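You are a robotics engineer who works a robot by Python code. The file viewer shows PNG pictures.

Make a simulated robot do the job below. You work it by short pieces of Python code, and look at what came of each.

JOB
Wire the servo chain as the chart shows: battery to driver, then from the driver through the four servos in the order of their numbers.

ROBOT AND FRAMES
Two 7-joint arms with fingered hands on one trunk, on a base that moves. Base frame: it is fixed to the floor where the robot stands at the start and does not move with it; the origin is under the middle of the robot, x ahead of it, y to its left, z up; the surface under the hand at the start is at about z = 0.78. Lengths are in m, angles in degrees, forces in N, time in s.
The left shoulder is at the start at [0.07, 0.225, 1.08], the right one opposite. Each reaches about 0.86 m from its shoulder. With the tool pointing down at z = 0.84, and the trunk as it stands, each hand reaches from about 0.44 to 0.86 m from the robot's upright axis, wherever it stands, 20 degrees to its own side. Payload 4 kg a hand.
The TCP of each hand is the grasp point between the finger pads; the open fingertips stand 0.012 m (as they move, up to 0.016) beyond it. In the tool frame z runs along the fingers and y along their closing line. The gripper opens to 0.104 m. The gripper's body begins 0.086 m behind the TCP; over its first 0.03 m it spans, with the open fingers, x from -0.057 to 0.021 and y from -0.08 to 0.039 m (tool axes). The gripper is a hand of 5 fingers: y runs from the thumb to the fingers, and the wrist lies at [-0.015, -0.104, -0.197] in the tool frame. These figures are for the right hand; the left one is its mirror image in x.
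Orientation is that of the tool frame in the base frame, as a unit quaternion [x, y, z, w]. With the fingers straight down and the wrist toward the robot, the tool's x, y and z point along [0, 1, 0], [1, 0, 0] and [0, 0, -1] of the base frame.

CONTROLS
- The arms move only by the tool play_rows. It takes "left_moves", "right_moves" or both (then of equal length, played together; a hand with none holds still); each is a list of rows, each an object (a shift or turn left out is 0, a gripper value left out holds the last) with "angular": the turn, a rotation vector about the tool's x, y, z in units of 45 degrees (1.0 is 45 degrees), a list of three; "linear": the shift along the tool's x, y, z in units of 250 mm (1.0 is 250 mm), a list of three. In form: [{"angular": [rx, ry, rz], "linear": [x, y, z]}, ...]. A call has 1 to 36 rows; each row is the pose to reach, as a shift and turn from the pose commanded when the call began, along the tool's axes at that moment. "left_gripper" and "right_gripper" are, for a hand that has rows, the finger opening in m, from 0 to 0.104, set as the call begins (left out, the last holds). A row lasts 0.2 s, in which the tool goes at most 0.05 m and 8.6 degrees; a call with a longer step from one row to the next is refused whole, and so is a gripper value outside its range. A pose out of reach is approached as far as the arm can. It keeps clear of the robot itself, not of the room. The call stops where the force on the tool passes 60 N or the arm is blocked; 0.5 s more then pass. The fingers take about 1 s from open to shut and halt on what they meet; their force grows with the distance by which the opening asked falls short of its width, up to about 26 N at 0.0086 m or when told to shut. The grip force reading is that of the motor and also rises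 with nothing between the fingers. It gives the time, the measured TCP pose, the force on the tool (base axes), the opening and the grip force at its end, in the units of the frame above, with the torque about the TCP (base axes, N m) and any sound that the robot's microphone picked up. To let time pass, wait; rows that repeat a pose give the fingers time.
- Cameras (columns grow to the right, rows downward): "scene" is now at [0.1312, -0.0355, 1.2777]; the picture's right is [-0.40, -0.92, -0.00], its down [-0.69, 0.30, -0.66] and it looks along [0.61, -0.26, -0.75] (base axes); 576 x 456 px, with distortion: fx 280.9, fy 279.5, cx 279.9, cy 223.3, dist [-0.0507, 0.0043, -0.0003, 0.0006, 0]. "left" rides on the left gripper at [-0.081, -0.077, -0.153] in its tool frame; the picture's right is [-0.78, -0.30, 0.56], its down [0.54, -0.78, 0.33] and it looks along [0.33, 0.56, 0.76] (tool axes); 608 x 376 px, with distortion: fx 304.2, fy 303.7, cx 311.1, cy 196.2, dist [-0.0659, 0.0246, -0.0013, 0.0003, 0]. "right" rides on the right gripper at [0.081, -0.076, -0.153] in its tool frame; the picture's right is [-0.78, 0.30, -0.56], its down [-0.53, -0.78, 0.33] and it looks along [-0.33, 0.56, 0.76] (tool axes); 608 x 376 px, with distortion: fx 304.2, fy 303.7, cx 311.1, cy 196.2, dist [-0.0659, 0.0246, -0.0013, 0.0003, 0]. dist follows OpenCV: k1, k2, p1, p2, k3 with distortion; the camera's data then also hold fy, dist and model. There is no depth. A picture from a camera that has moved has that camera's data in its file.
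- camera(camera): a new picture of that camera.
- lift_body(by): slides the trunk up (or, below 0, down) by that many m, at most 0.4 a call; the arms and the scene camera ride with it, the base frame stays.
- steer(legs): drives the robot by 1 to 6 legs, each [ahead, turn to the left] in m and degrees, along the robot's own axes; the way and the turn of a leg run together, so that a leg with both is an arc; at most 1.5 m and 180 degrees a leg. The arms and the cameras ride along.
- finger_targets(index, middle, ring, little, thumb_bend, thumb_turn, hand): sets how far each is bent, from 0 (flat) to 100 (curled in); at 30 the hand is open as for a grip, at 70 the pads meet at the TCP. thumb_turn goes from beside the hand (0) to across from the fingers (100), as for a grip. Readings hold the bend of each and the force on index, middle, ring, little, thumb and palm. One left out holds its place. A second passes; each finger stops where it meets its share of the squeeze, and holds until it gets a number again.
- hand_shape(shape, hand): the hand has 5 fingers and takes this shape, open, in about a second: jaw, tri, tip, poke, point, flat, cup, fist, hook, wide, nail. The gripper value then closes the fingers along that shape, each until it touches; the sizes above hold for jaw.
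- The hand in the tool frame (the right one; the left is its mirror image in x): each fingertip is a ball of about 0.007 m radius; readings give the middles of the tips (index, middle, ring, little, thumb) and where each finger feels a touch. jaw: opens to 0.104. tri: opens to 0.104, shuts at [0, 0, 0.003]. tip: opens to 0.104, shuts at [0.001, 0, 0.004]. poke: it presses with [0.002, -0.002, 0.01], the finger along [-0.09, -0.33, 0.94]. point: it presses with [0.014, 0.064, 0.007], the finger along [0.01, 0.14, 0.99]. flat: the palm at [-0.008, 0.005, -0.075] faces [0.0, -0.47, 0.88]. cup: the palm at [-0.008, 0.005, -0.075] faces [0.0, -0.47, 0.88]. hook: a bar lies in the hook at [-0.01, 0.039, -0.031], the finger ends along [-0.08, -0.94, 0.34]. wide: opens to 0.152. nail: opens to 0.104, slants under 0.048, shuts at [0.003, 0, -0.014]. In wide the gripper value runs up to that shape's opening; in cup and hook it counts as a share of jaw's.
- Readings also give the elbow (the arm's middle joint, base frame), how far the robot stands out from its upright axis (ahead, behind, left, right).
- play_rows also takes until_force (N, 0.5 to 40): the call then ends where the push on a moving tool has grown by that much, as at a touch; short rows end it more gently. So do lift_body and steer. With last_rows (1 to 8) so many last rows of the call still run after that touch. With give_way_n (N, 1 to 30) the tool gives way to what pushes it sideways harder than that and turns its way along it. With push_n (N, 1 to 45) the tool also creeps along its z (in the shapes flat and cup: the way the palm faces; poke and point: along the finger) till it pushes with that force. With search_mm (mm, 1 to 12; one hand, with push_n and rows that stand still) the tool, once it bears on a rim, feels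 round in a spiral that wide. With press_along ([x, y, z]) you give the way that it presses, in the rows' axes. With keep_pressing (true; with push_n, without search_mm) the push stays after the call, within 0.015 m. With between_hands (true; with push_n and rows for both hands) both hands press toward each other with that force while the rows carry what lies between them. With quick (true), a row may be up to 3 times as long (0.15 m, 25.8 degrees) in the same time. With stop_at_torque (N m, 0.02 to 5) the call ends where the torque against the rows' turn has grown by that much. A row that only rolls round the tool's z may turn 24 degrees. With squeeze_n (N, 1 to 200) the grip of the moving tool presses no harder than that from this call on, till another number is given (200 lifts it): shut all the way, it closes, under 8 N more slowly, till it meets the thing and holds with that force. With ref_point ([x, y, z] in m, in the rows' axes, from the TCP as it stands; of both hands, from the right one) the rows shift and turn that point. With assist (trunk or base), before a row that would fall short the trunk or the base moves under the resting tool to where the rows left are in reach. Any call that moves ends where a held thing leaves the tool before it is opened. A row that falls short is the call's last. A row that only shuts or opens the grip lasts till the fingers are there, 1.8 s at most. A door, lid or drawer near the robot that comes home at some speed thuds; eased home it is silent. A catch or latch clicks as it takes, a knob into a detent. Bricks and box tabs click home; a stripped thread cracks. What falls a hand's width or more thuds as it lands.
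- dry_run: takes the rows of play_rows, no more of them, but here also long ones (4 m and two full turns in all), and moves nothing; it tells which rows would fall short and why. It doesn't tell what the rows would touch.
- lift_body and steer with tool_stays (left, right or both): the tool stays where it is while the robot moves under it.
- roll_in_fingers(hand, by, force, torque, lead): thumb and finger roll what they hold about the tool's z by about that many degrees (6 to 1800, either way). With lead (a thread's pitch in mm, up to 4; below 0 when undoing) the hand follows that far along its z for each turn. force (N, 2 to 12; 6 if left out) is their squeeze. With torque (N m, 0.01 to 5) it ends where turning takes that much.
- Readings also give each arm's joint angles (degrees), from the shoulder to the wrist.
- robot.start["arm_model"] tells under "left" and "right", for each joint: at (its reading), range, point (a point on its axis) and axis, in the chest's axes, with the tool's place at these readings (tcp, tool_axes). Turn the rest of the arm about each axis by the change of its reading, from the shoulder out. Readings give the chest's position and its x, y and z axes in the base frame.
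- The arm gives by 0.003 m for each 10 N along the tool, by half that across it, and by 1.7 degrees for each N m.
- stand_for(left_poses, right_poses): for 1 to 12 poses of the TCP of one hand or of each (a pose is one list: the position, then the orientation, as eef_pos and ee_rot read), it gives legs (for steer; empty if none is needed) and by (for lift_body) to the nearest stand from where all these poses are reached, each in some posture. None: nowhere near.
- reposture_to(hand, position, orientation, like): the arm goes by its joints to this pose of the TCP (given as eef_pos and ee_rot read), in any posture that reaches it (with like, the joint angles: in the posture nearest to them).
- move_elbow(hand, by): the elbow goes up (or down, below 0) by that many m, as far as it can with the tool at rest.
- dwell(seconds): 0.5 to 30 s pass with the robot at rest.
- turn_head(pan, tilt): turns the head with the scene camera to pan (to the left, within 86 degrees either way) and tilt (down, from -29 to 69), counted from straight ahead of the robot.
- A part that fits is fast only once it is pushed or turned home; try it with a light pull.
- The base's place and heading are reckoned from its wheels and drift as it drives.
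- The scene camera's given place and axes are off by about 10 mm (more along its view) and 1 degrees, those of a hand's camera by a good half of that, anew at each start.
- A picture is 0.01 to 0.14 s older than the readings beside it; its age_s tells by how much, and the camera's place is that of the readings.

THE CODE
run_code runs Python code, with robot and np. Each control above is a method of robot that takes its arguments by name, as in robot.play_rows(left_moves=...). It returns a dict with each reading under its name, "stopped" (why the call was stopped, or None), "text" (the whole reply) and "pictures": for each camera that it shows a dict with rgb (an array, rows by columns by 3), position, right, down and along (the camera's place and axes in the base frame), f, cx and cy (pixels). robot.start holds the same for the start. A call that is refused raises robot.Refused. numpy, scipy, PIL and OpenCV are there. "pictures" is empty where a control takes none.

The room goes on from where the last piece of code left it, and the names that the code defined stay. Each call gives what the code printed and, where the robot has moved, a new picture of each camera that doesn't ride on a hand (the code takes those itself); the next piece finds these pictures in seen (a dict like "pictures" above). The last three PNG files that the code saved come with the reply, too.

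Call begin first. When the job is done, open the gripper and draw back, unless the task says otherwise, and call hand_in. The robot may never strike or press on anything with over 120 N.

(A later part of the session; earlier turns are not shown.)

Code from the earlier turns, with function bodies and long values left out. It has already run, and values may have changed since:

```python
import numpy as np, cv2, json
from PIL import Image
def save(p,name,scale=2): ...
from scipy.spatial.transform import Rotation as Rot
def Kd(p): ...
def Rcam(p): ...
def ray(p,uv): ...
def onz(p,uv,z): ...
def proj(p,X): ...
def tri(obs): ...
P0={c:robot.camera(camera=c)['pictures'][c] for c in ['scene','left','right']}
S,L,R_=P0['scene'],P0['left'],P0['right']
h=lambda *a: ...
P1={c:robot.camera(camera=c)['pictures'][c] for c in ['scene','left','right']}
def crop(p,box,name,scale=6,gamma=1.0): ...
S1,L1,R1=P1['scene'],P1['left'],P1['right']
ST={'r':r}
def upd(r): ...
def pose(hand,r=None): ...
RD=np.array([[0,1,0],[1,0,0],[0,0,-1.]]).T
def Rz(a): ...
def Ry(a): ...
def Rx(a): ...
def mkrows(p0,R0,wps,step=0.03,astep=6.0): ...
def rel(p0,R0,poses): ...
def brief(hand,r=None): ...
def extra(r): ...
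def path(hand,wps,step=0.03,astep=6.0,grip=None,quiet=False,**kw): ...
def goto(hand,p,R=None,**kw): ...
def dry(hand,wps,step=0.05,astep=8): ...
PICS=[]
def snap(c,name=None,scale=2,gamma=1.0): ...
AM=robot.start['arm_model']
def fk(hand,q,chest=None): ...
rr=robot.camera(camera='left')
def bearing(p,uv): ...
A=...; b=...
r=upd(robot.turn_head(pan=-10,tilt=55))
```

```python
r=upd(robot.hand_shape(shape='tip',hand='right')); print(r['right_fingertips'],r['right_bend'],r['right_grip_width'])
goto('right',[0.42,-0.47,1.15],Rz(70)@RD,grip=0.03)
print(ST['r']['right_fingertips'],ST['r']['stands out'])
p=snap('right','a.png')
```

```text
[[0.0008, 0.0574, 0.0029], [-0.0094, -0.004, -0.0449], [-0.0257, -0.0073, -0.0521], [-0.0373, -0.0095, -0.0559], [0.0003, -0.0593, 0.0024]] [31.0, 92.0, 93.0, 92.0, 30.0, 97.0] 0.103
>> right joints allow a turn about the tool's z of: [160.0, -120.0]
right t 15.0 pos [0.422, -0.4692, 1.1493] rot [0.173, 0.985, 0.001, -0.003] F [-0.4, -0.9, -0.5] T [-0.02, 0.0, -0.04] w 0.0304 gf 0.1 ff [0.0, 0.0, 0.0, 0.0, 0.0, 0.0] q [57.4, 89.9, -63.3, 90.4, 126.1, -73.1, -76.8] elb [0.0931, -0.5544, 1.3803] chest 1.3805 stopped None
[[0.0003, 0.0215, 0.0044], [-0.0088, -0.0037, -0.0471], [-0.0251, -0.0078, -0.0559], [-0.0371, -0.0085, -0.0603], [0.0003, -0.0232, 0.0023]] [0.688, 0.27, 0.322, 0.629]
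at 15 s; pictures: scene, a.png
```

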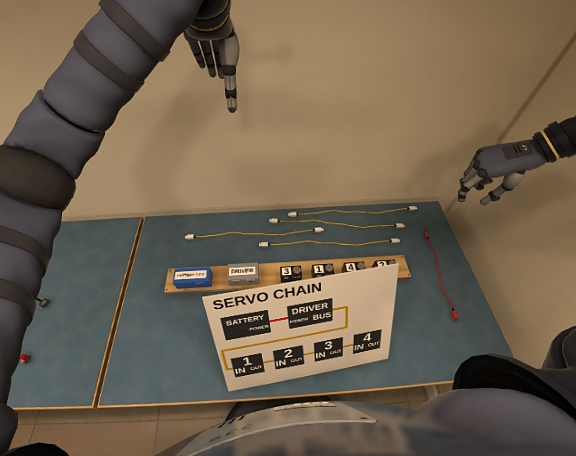

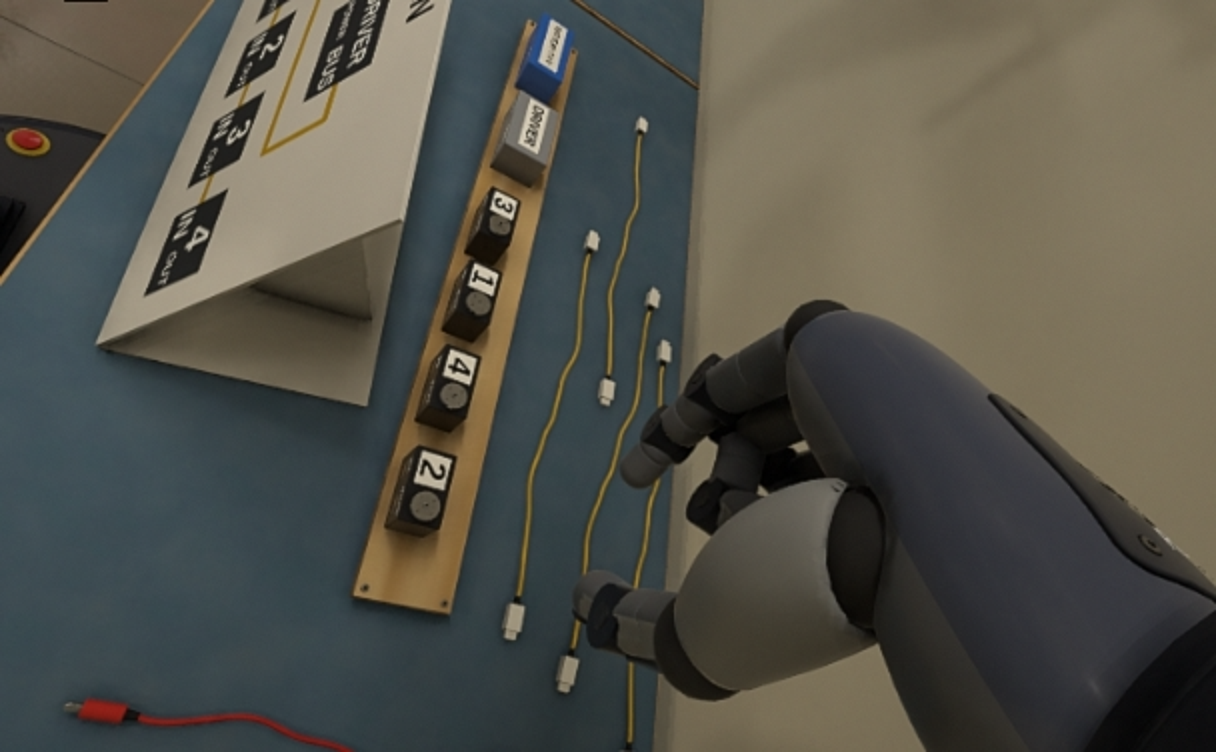

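```python
views=[([0.43,-0.45,1.02],Rz(84)@RD),([0.42,-0.43,0.92],Rz(84)@RD),([0.40,-0.43,0.88],Rz(84)@Ry(0)@Rx(0)@RD)]
for i,(pp,RR) in enumerate(views[:2]):
    goto('right',pp,RR); snap('right','ab'[i]+'.png',gamma=0.8); print(ST['r']['stands out'])
```

```text
>> right joints allow a turn about the tool's z of: [50.0, -110.0]
right t 16.6 pos [0.4299, -0.4495, 1.0207] rot [0.051, 0.999, -0.001, 0.003] F [0.0, -0.3, -0.3] T [0.01, 0.03, 0.02] w 0.0304 gf 0.0 ff [0.0, 0.1, 0.0, 0.1, 0.1, 0.0] q [47.9, 77.3, -67.9, 79.7, 124.2, -69.2, -97.0] elb [0.1404, -0.5419, 1.3237] chest 1.3807 stopped None
[0.687, 0.27, 0.323, 0.613]
>> right joints allow a turn about the tool's z of: [50.0, -100.0]
right t 18.1 pos [0.422, -0.4296, 0.9182] rot [0.056, 0.998, 0.0, 0.001] F [-0.3, 0.4, 0.5] T [-0.02, -0.01, -0.02] w 0.0304 gf 0.1 ff [0.0, 0.1, 0.0, 0.0, 0.0, 0.0] q [40.5, 69.0, -71.8, 72.0, 125.8, -59.8, -104.7] elb [0.1646, -0.5277, 1.2822] chest 1.3825 stopped None
[0.687, 0.27, 0.323, 0.597]
at 18 s; pictures: scene, a.png, b.png
```

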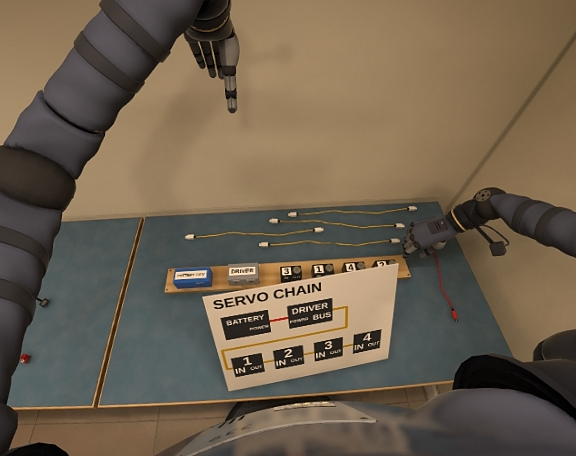

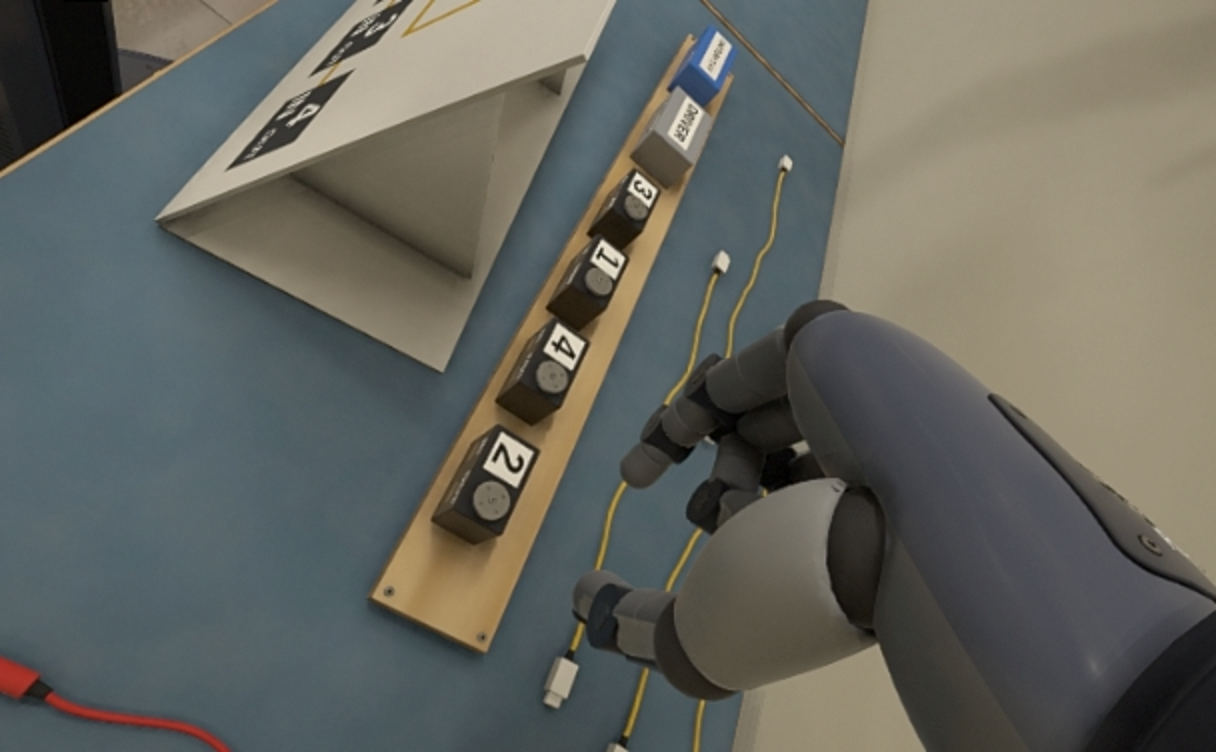

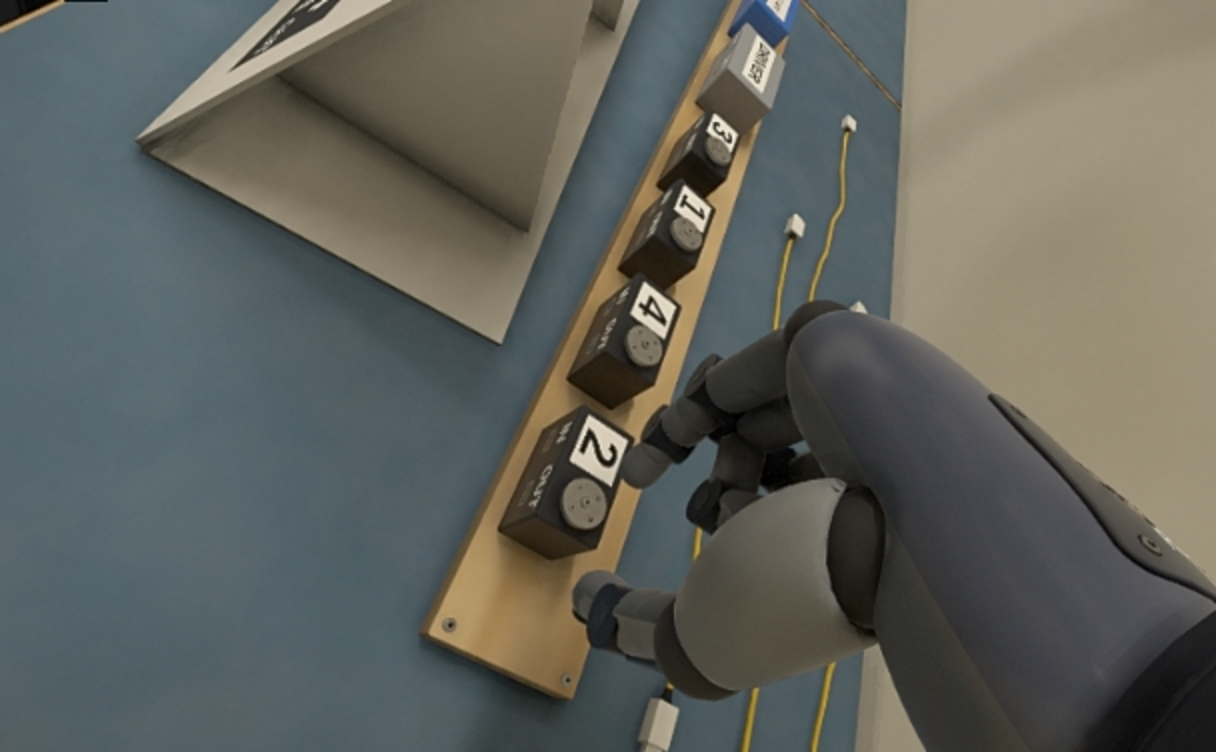

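```python
RR=Ry(-25)@Rz(35)@RD
pp=np.array([0.40,-0.46,0.86])
print(pp+RR@np.array([0.081,-0.076,-0.153]),pp+RR@np.array([-0.015,-0.104,-0.197]))
dry('right',[([0.42,-0.47,0.92],None),(pp,RR)])
```

```text
[ 0.2368 -0.4372  0.9527] [ 0.2473 -0.5319  1.0062]
every row is in reach
right fingertips at the last pose, as now bent (base frame): [[0.416, -0.448, 0.866], [0.381, -0.47, 0.906], [0.382, -0.485, 0.917], [0.386, -0.496, 0.924], [0.382, -0.474, 0.852]]
at 18 s; pictures: scene
```

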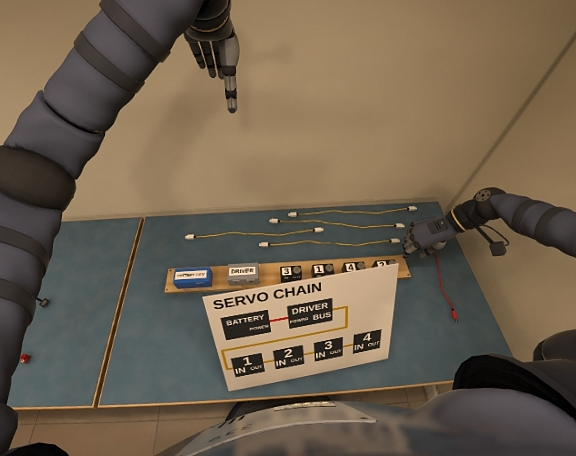

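```python
path('right',[([0.42,-0.47,0.92],None),(pp,RR)]); p=snap('right','a.png',gamma=0.7)
goto('right',[0.415,-0.44,0.825],RR); p=snap('right','b.png',gamma=0.7)
print(ST['r']['stands out'])
```

```text
>> right joints allow a turn about the tool's z of: [360.0, -250.0]
right t 20.9 pos [0.3978, -0.4607, 0.8621] rot [0.449, 0.867, 0.102, 0.191] F [0.4, 0.4, -0.2] T [0.03, -0.02, 0.0] w 0.0304 gf 0.0 ff [0.0, 0.0, 0.0, 0.0, 0.0, 0.0] q [-25.6, 58.5, -10.6, 81.0, 162.8, -23.4, -133.9] elb [0.0112, -0.5029, 1.2138] chest 1.378 stopped None
>> right joints allow a turn about the tool's z of: [120.0, -260.0]
right t 21.8 pos [0.4146, -0.4406, 0.8252] rot [0.451, 0.866, 0.097, 0.191] F [-0.8, -0.1, -0.1] T [0.02, -0.01, -0.01] w 0.0304 gf 0.2 ff [0.0, 0.0, 0.0, 0.1, 0.0, 0.0] q [-17.3, 50.4, -13.7, 74.5, 150.9, -23.7, -129.3] elb [0.0237, -0.4768, 1.1695] chest 1.3811 stopped None
[0.687, 0.27, 0.322, 0.564]
at 22 s; pictures: scene, a.png, b.png
```

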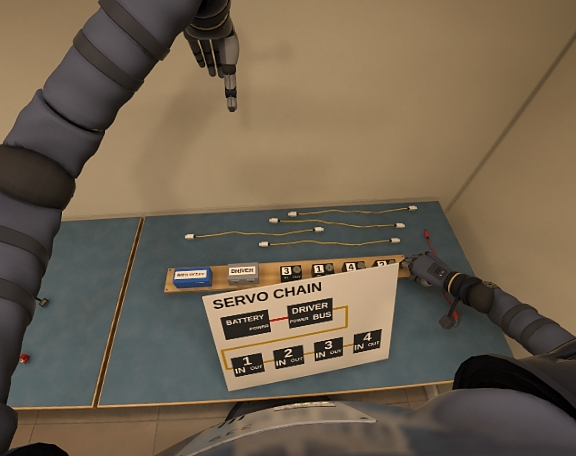

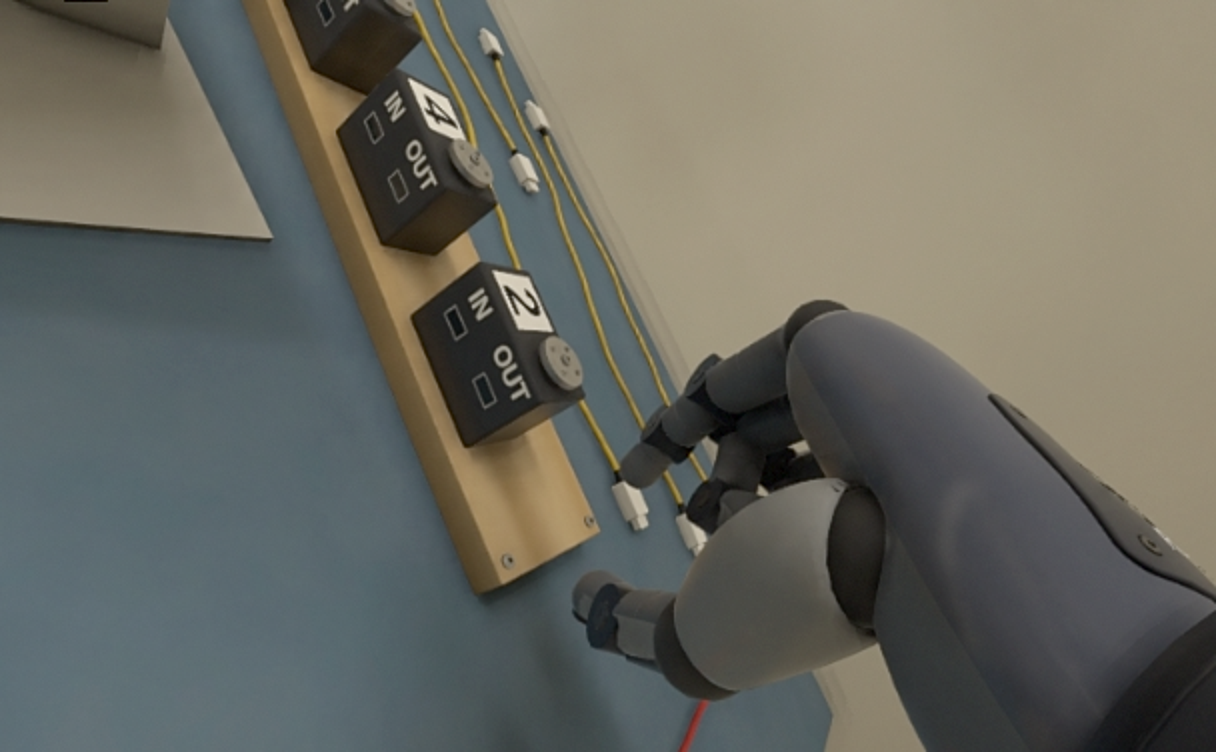

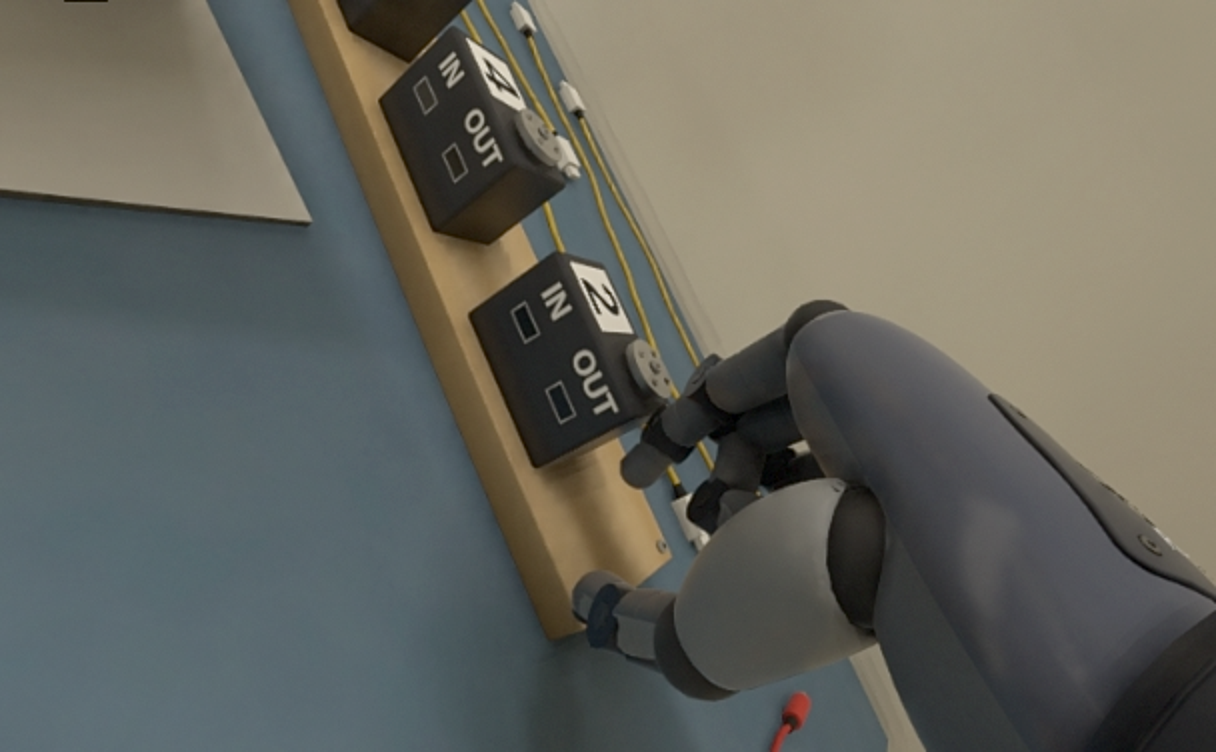

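```python
crop(PICS[-1],(225,115,345,245),'c.png',9,0.6)
print(len(PICS))
path('right',[([0.40,-0.47,0.90],None),([0.55,-0.53,0.88],Rz(20)@RD)]); p=snap('right','a.png',gamma=0.9)
goto('right',[0.565,-0.525,0.815],Rz(20)@RD); p=snap('right','b.png',gamma=0.9)
print(ST['r']['stands out'])
```

```text
7
>> right joints allow a turn about the tool's z of: [10.0, -20.0]
right t 24.1 pos [0.5494, -0.5294, 0.8815] rot [0.572, 0.82, 0.002, -0.002] F [0.7, 0.0, -0.5] T [-0.03, -0.01, 0.03] w 0.0304 gf 0.0 ff [0.0, 0.0, 0.1, 0.1, 0.1, 0.0] q [34.4, 53.9, -48.5, 44.9, 109.0, -39.0, -59.8] elb [0.1965, -0.4815, 1.2155] chest 1.3817 stopped None
>> right hand out of reach, approached as far as the arm can: row 3 (row 3: the arm is stretched; short by 0.01 m and 0.0 degrees) | right joints allow a turn about the tool's z of: [0.0, 0.0]
right t 25.2 pos [0.565, -0.5254, 0.8242] rot [0.575, 0.818, 0.001, 0.003] F [-0.2, -0.1, 1.2] T [0.01, -0.01, -0.02] w 0.0304 gf 0.1 ff [0.0, 0.1, 0.1, 0.0, 0.1, 0.0] q [44.7, 35.5, -39.6, 7.8, 110.8, -44.9, -86.3] elb [0.2775, -0.4049, 1.1951] chest 1.3796 stopped None
[0.687, 0.27, 0.322, 0.629]
at 25 s; pictures: scene, c.png, a.png, b.png
```

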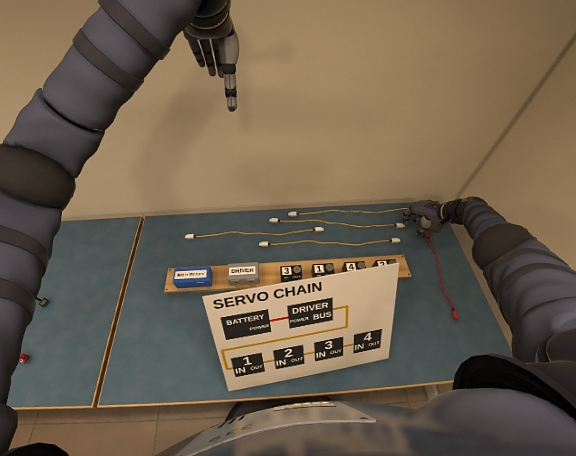

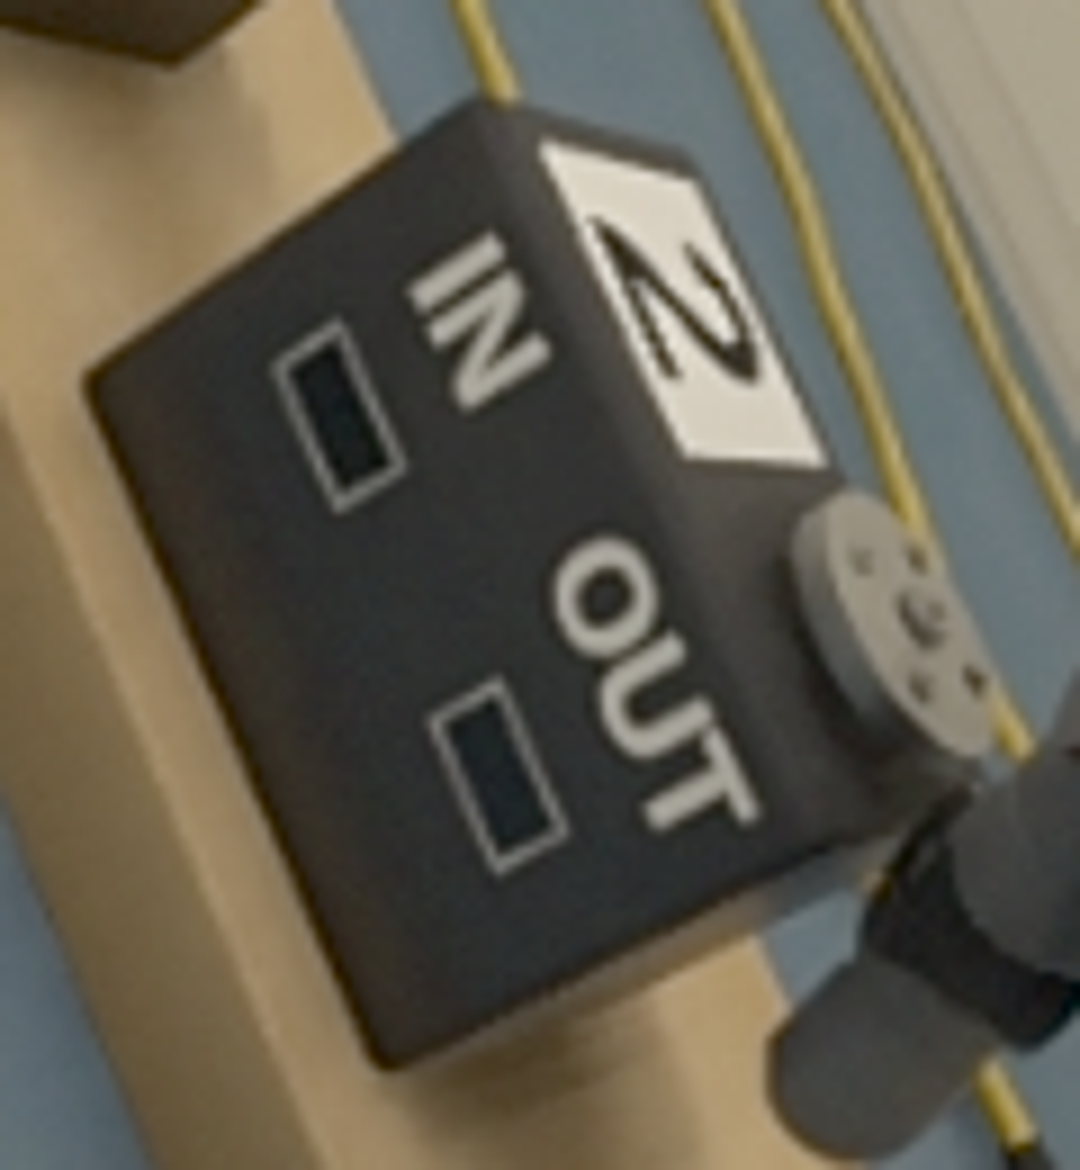

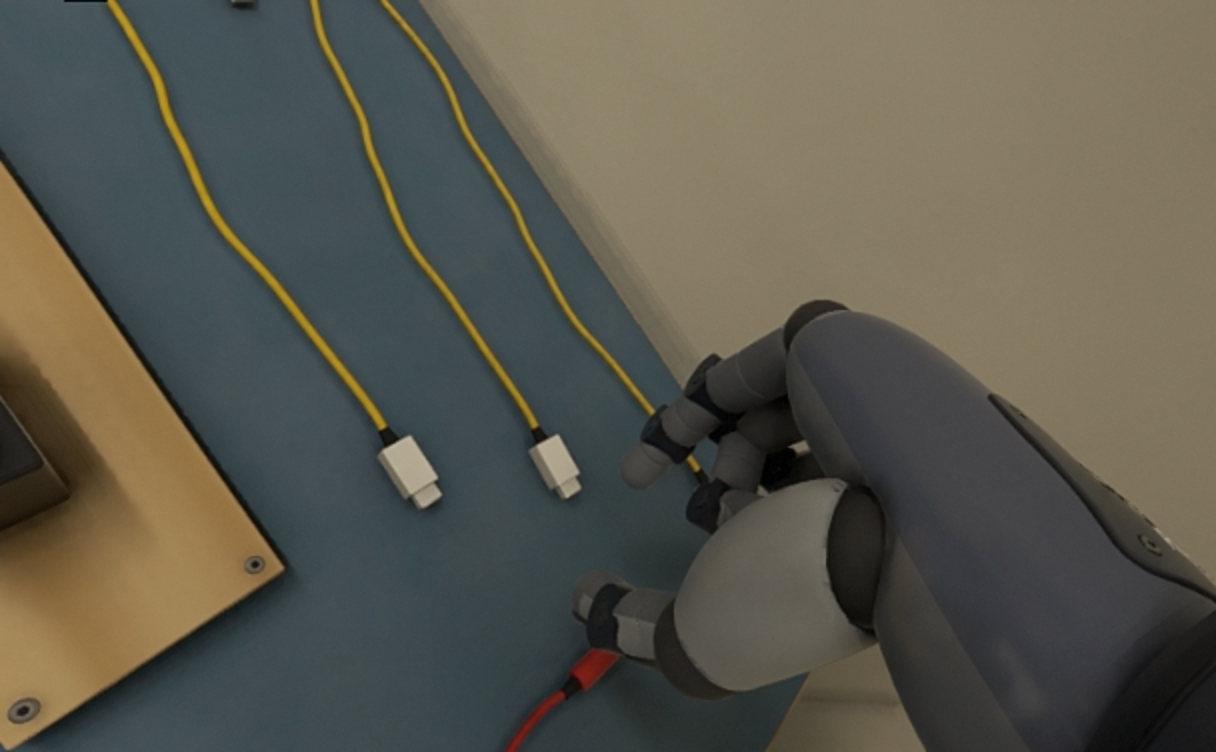

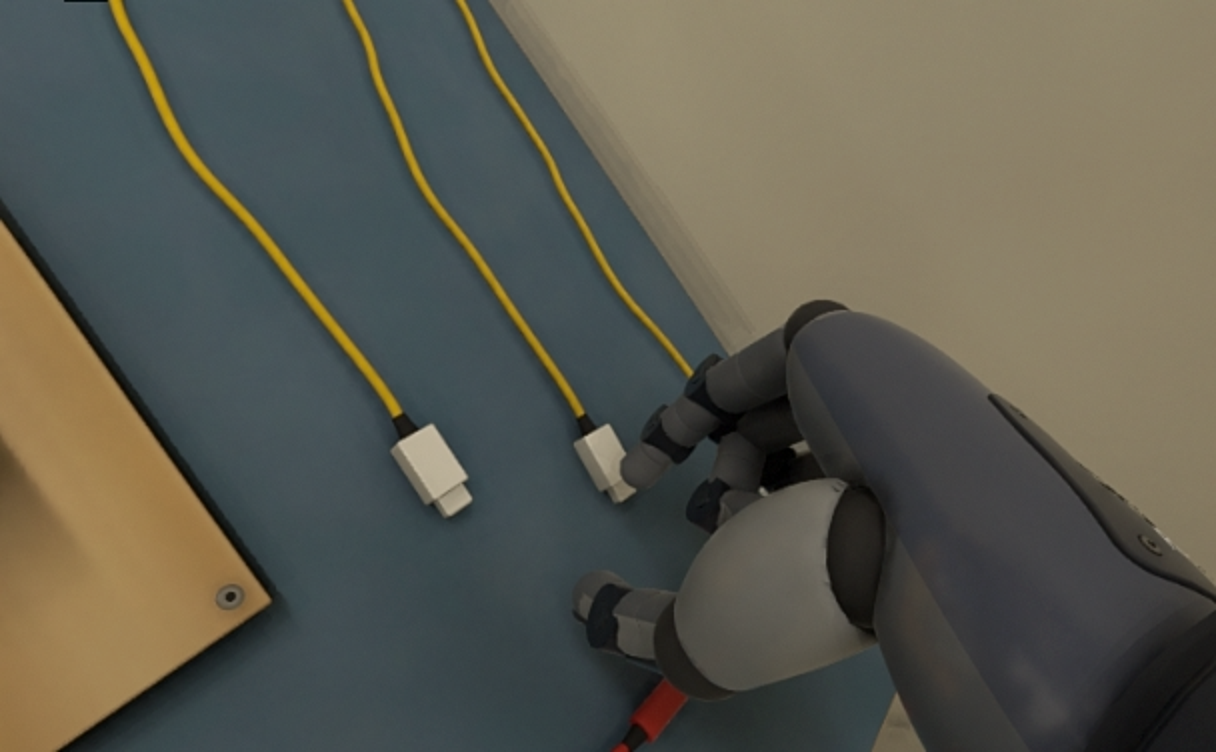

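```python
crop(PICS[-1],(180,195,260,275),'c.png',12,1.0)
goto('right',[0.50,-0.52,0.90],Rz(20)@RD,quiet=True); snap('right')
goto('right',[0.46,-0.50,0.93],Rz(-10)@RD,quiet=True); snap('right')
goto('right',[0.47,-0.47,0.90],Rz(50)@RD,quiet=True); snap('right')
goto('right',[0.45,-0.47,0.90],Ry(-15)@Rz(70)@RD,quiet=True); snap('right')
goto('right',[0.52,-0.58,0.86],Rz(10)@RD,quiet=True); snap('right','a.png')
print(ST['r']['stands out'])
goto('right',[0.33,-0.52,0.86],Rz(40)@RD); snap('right','b.png')
print(ST['r']['stands out'],len(PICS))
```

```text
>> right joints allow a turn about the tool's z of: [0.0, -50.0]
>> right joints allow a turn about the tool's z of: [170.0, 0.0]
>> right joints allow a turn about the tool's z of: [20.0, -100.0]
>> right joints allow a turn about the tool's z of: [90.0, -110.0]
>> right joints allow a turn about the tool's z of: [10.0, -10.0]
[0.687, 0.27, 0.322, 0.67]
>> right joints allow a turn about the tool's z of: [50.0, -130.0]
right t 36.8 pos [0.3319, -0.5186, 0.8578] rot [0.422, 0.906, 0.001, 0.003] F [-0.9, -0.2, 0.2] T [-0.01, 0.02, 0.02] w 0.0304 gf 0.1 ff [0.0, 0.1, 0.0, 0.0, 0.0, 0.1] q [-17.5, 74.3, -27.3, 75.4, 144.4, -32.1, -100.5] elb [0.0578, -0.541, 1.2804] chest 1.3821 stopped None
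[0.686, 0.27, 0.323, 0.657] 15
at 37 s; pictures: scene, c.png, a.png, b.png
```

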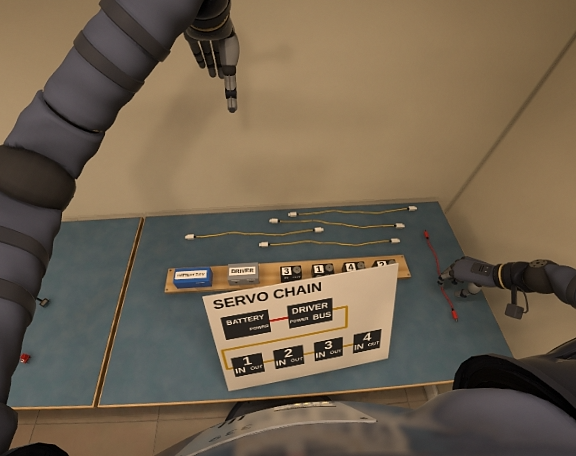

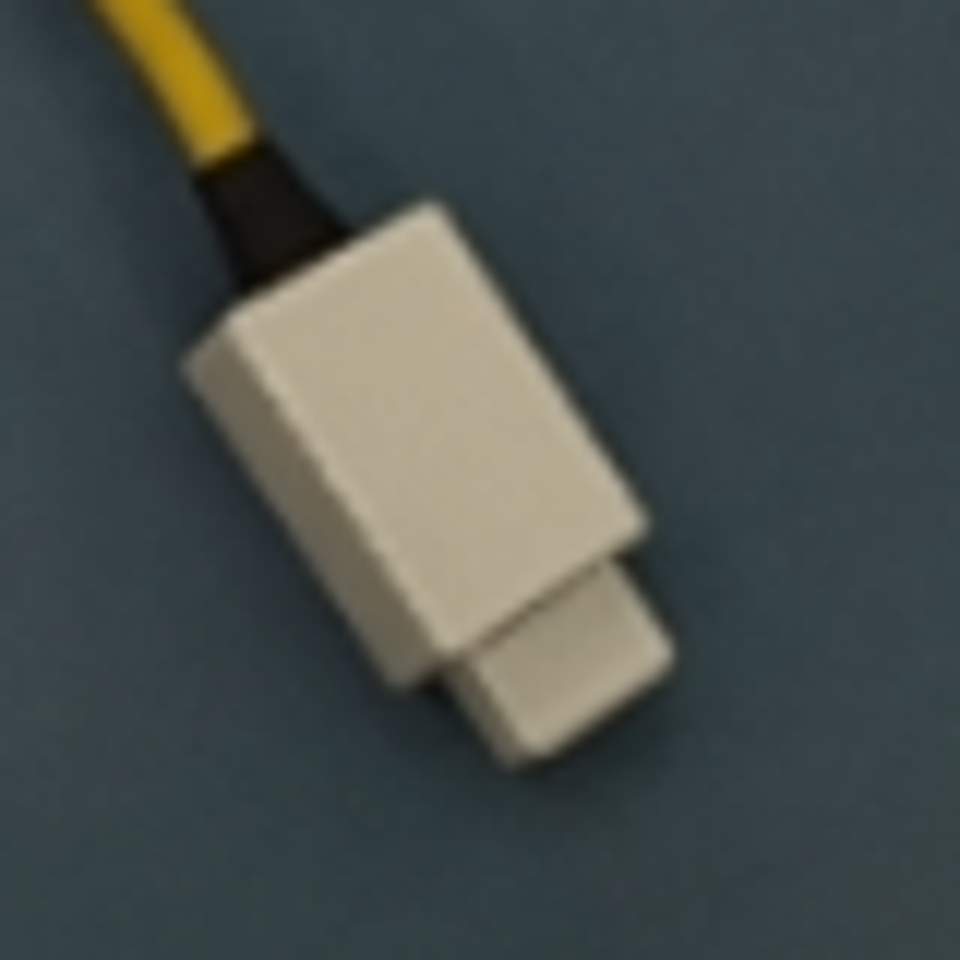

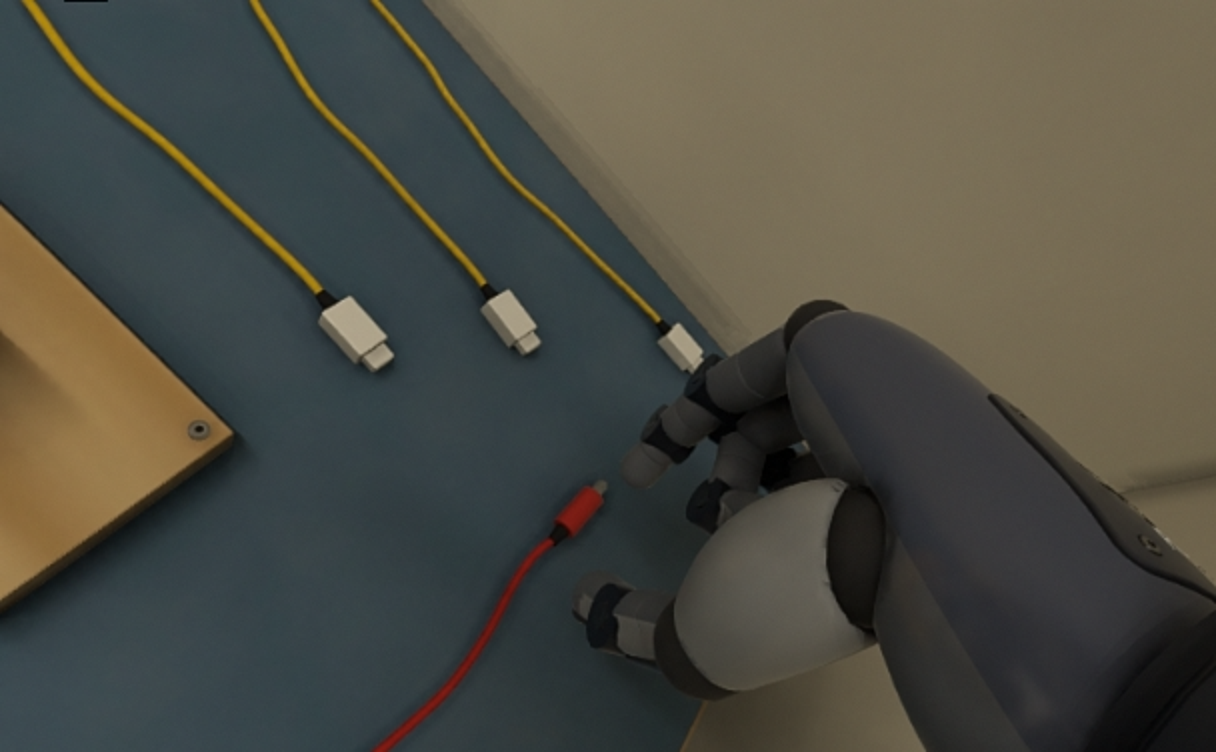

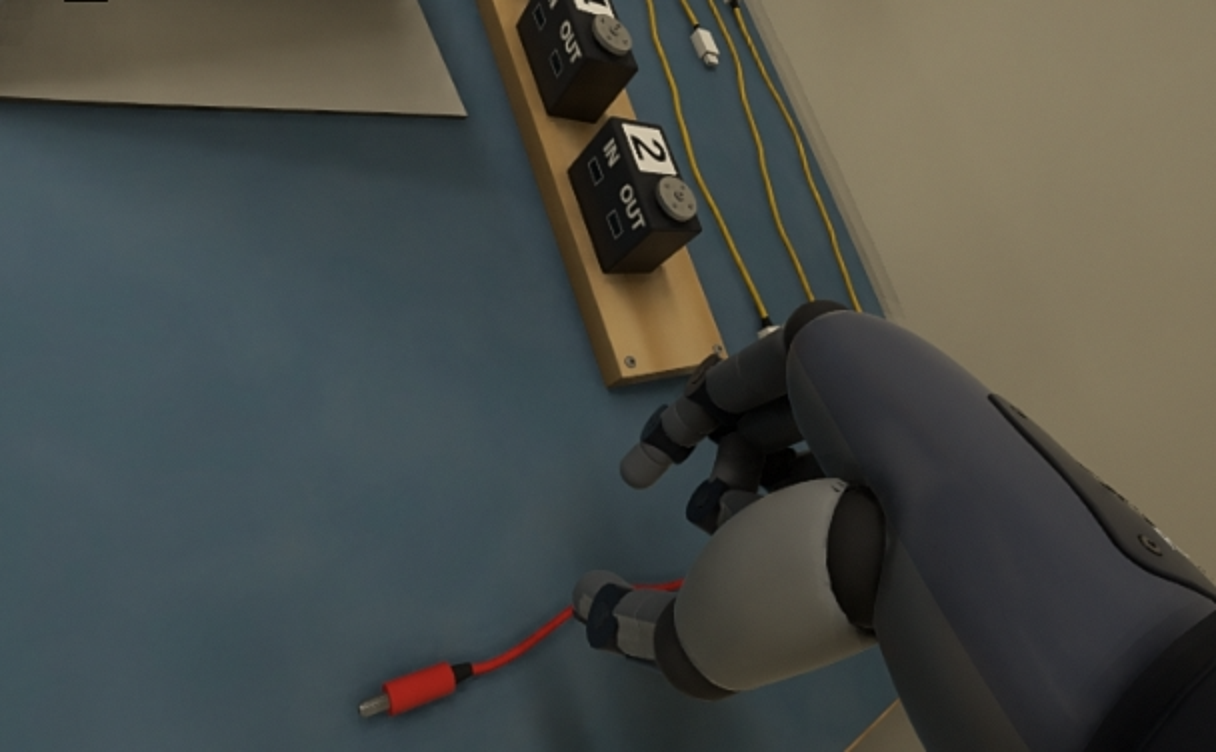

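```python
from scipy.optimize import least_squares
for p_,c in ((P0['right'],'right'),(P1['right'],'right'),(P0['left'],'left'),(P1['left'],'left')):
    p_['cam']=c; PICS.append(p_); p_['id']=len(PICS)-1
CAL={'right':np.zeros(6),'left':np.zeros(6),'scene':np.zeros(6)}
def cor(p,cal=None):
    cal=CAL[p['cam']] if cal is None else cal
    R=Rcam(p); q=dict(p); q['position']=np.array(p['position'])+R@cal[:3]
    R2=R@Rot.from_rotvec(cal[3:]).as_matrix(); q['right'],q['down'],q['along']=R2.T; q['cam']='done'; return q
CAL['done']=np.zeros(6)
YAW=-6.2
EX=Rz(YAW)@np.array([1.,0,0]);EY=Rz(YAW)@np.array([0,1.,0]);EZ=np.array([0,0,1.])
def rect(p,X,e1,e2,w,hh,res=0.00025):
    nx=int(round(w/res));ny=int(round(hh/res))
    u=(np.arange(nx)-(nx-1)/2)*res; v=(np.arange(ny)-(ny-1)/2)*res
    G=np.array(X)[None,None,:]+u[None,:,None]*e1+v[:,None,None]*e2
    G=G.reshape(-1,3); Xc=(G-np.array(p['position']))@Rcam(p)
    x=Xc[:,0]/Xc[:,2];y=Xc[:,1]/Xc[:,2];r2=x*x+y*y;k1,k2,p1,p2,k3=p['dist']
    rad=1+k1*r2+k2*r2*r2
    xd=x*rad+2*p1*x*y+p2*(r2+2*x*x); yd=y*rad+p1*(r2+2*y*y)+2*p2*x*y
    U=(p['f']*xd+p['cx']);V=(p['fy']*yd+p['cy']); bad=(Xc[:,2]<0.02)|(r2>3); U[bad]=-99
    return cv2.remap(p['rgb'],U.reshape(ny,nx).astype(np.float32),V.reshape(ny,nx).astype(np.float32),cv2.INTER_CUBIC)
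def gray(a): return cv2.cvtColor(a,cv2.COLOR_RGB2GRAY).astype(np.float32)
def match(p,X,e1,e2,tmpl,margin=0.006,res=0.00025):
    hh,w=tmpl.shape[:2]
    im=gray(rect(p,X,e1,e2,w*res+2*margin,hh*res+2*margin,res))
    c=cv2.matchTemplate(im,tmpl,cv2.TM_CCOEFF_NORMED); _,mx,_,(i,j)=cv2.minMaxLoc(c)
    if not(0<i<c.shape[1]-1 and 0<j<c.shape[0]-1): return None,0
    di=0.5*(c[j,i-1]-c[j,i+1])/(c[j,i-1]-2*c[j,i]+c[j,i+1]-1e-12); dj=0.5*(c[j-1,i]-c[j+1,i])/(c[j-1,i]-2*c[j,i]+c[j+1,i]-1e-12)
    return np.array(X)+(i+di-(c.shape[1]-1)/2)*res*e1+(j+dj-(c.shape[0]-1)/2)*res*e2,mx
picks={'l2':{2:(432,467),3:(509,460),4:(599,451),5:(522,301)},'l4':{2:(459,367),3:(565,346),4:(653,308)},'l1':{2:(483,279),3:(607,260),4:(692,208)},
'FR':{2:(364,588),3:(389,592),4:(449,625),5:(507,561),7:(24,711)},'BR':{2:(444,603),3:(482,637),4:(567,680),5:(589,521),8:(230,597),13:(198,430)},
'in2':{5:(456,322),6:(525,322),14:(595,171)},'out2':{5:(485,391),6:(560,402),14:(615,224)},'in4':{5:(374,128),6:(426,94),14:(541,15)},'out4':{5:(398,186),6:(455,162),14:(557,63)},
'pA':{2:(514,617),3:(561,678),7:(410,465),8:(433,461),13:(356,327)},'pB':{2:(567,671),7:(557,460),13:(513,315)}}
OBS=[(n,i,np.array([uv[0]/2-0.25,uv[1]/2-0.25])) for n,d in picks.items() for i,uv in d.items()]
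FX={n:tri([(PICS[i],h(*uv)) for i,uv in d.items()])[0] for n,d in picks.items()}
def BA(OBS,FX,cams=('right',),verbose=True,prior=1.0):
    names=sorted({o[0] for o in OBS}); x0=np.concatenate([CAL[c] for c in cams]+[FX[n] for n in names]); nc=6*len(cams)
    byp={}
    for n,i,uv in OBS: byp.setdefault(i,[]).append((names.index(n),uv))
    def f(x):
        res=[];X=x[nc:].reshape(-1,3)
        for i,l in byp.items():
            c=PICS[i]['cam']; cal=x[6*cams.index(c):6*cams.index(c)+6] if c in cams else CAL[c]
            q=cor(PICS[i],cal); res.append((proj(q,X[[a for a,_ in l]])-np.array([b for _,b in l])).ravel())
        res.append(prior*(x[:nc].reshape(-1,6)/np.array([.005]*3+[.01]*3)).ravel())
        return np.concatenate(res)
    s=least_squares(f,x0,loss='soft_l1',f_scale=1.5,x_scale=0.001)
    for k,c in enumerate(cams): CAL[c]=s.x[6*k:6*k+6]
    for k,n in enumerate(names): FX[n]=s.x[nc+3*k:nc+3*k+3]
    res=f(s.x)[:-nc].reshape(-1,2); k=0
    if verbose:
        print('rms',np.sqrt((res**2).mean()),{c:(CAL[c][:3]*1000,np.degrees(CAL[c][3:])) for c in cams})
        for i,l in sorted(byp.items(),key=lambda t:list(byp).index(t[0])):
            rr=res[k:k+len(l)];k+=len(l); print(i,len(l),'mean',rr.mean(0).round(2),'sd',rr.std(0).round(2))
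        for n in names: print(n,FX[n])
BA(OBS,FX)
```

```text
rms 0.5802628474650898 {'right': (array([  1.7592, -10.2578,  -6.8126]), array([-0.1091,  0.1882, -0.1268]))}
2 7 mean [ 0.32 -0.02] sd [0.29 0.43]
3 6 mean [-0.85  0.15] sd [0.42 0.28]
4 5 mean [ 0.54 -0.54] sd [0.25 0.68]
5 7 mean [0.02 0.85] sd [0.19 0.37]
7 3 mean [-0.3  -0.18] sd [0.18 0.37]
8 2 mean [0.07 0.09] sd [0.2  0.04]
13 3 mean [ 0.07 -0.19] sd [0.25 0.29]
6 4 mean [ 0.01 -0.5 ] sd [0.24 0.75]
14 4 mean [-0.   -0.35] sd [0.14 0.63]
BR [ 0.481  -0.4637  0.8041]
FR [ 0.4177 -0.4567  0.8028]
in2 [ 0.4357 -0.361   0.8196]
in4 [ 0.4527 -0.2576  0.8162]
l1 [ 0.4673 -0.1784  0.8462]
l2 [ 0.4461 -0.3665  0.8464]
l4 [ 0.4557 -0.2733  0.8479]
out2 [ 0.4314 -0.3924  0.8203]
out4 [ 0.4477 -0.2906  0.8168]
pA [ 0.55   -0.4707  0.7913]
pB [ 0.604  -0.5134  0.7956]
at 37 s; pictures: none, as the robot has not moved
```

```python
TOP=(-EY,-EX); FRONT=(-EY,-EZ)
FD={'l2':(TOP,0.032,0.030,4),'l4':(TOP,0.032,0.030,4),'l1':(TOP,0.032,0.030,3),'FR':(TOP,0.011,0.011,7),'BR':(TOP,0.011,0.011,8),
    'in2':(FRONT,0.02,0.012,6),'out2':(FRONT,0.02,0.012,6),'in4':(FRONT,0.02,0.012,6),'out4':(FRONT,0.02,0.012,6),'pA':(TOP,0.03,0.018,8),'pB':(TOP,0.03,0.018,7)}
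def remeasure(FD,ids,thr=0.8,margin=0.006):
    OBS=[]
    for n,((e1,e2),w,hh,ref) in FD.items():
        tm=gray(rect(cor(PICS[ref]),FX[n],e1,e2,w,hh)); nrm=np.cross(e2,e1)
        for i in ids:
            q=cor(PICS[i]); d=q['position']-FX[n]
            if d@nrm/np.linalg.norm(d)<0.35 or np.linalg.norm(d)>0.62: continue
            if (FX[n]-q['position'])@q['along']<0.05: continue
            uv=proj(q,FX[n])[0]
            if not(10<uv[0]<598 and 10<uv[1]<366): continue
            X,s=match(q,FX[n],e1,e2,tm,margin)
            if s>thr: OBS.append((n,i,proj(q,X)[0]))
    return OBS
ids=[p['id'] for p in PICS if p['cam']=='right']
for it in range(2):
    OBS=remeasure(FD,ids); BA(OBS,FX,verbose=it==1)
ims=[]
for n in ['in2','out2','in4','out4']:
    ims.append(rect(cor(PICS[6]),FX[n],*FRONT,0.03,0.03,0.0001))
ims2=[rect(cor(PICS[FD[n][3]]),FX[n],*TOP,0.03,0.03,0.0001) for n in ['l2','FR','pA','pB']]
Image.fromarray(np.vstack([np.hstack(ims),np.hstack(ims2)])).save('a.png')
```

```text
rms 0.5784365377385806 {'right': (array([ 1.4673, -8.5714, -5.5142]), array([-0.0549, -0.0749, -0.1373]))}
2 6 mean [ 0.56 -0.06] sd [0.28 0.1 ]
3 5 mean [-0.77  0.32] sd [0.04 0.24]
4 4 mean [ 0.14 -0.41] sd [0.13 0.24]
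5 6 mean [-0.09  1.4 ] sd [0.18 0.59]
6 5 mean [ 0.17 -0.56] sd [0.33 0.57]
9 4 mean [-0.87 -0.77] sd [0.1  0.07]
10 4 mean [-0.26 -0.03] sd [0.15 0.16]
11 4 mean [ 0.4 -0.1] sd [0.19 0.28]
12 3 mean [-0.05 -0.54] sd [0.14 0.29]
14 4 mean [-0.16 -0.13] sd [0.46 0.37]
15 6 mean [0.17 0.16] sd [0.24 0.2 ]
7 4 mean [-0.39  0.13] sd [0.25 0.08]
8 3 mean [0.58 0.31] sd [0.38 0.1 ]
13 3 mean [ 0.71 -0.06] sd [0.35 0.16]
BR [ 0.48   -0.4648  0.8028]
FR [ -2.621    0.9345 -19.2036]
in2 [ 0.4333 -0.3612  0.8199]
in4 [ 0.4524 -0.2578  0.8142]
l1 [ 0.4642 -0.1836  0.8441]
l2 [ 0.4461 -0.367   0.8444]
l4 [ 0.4559 -0.2716  0.8448]
out2 [ 0.4287 -0.3918  0.8212]
out4 [ 0.4431 -0.2936  0.8174]
pA [ 0.5471 -0.4719  0.7949]
pB [ 0.6024 -0.5132  0.7929]
at 37 s; pictures: a.png
```

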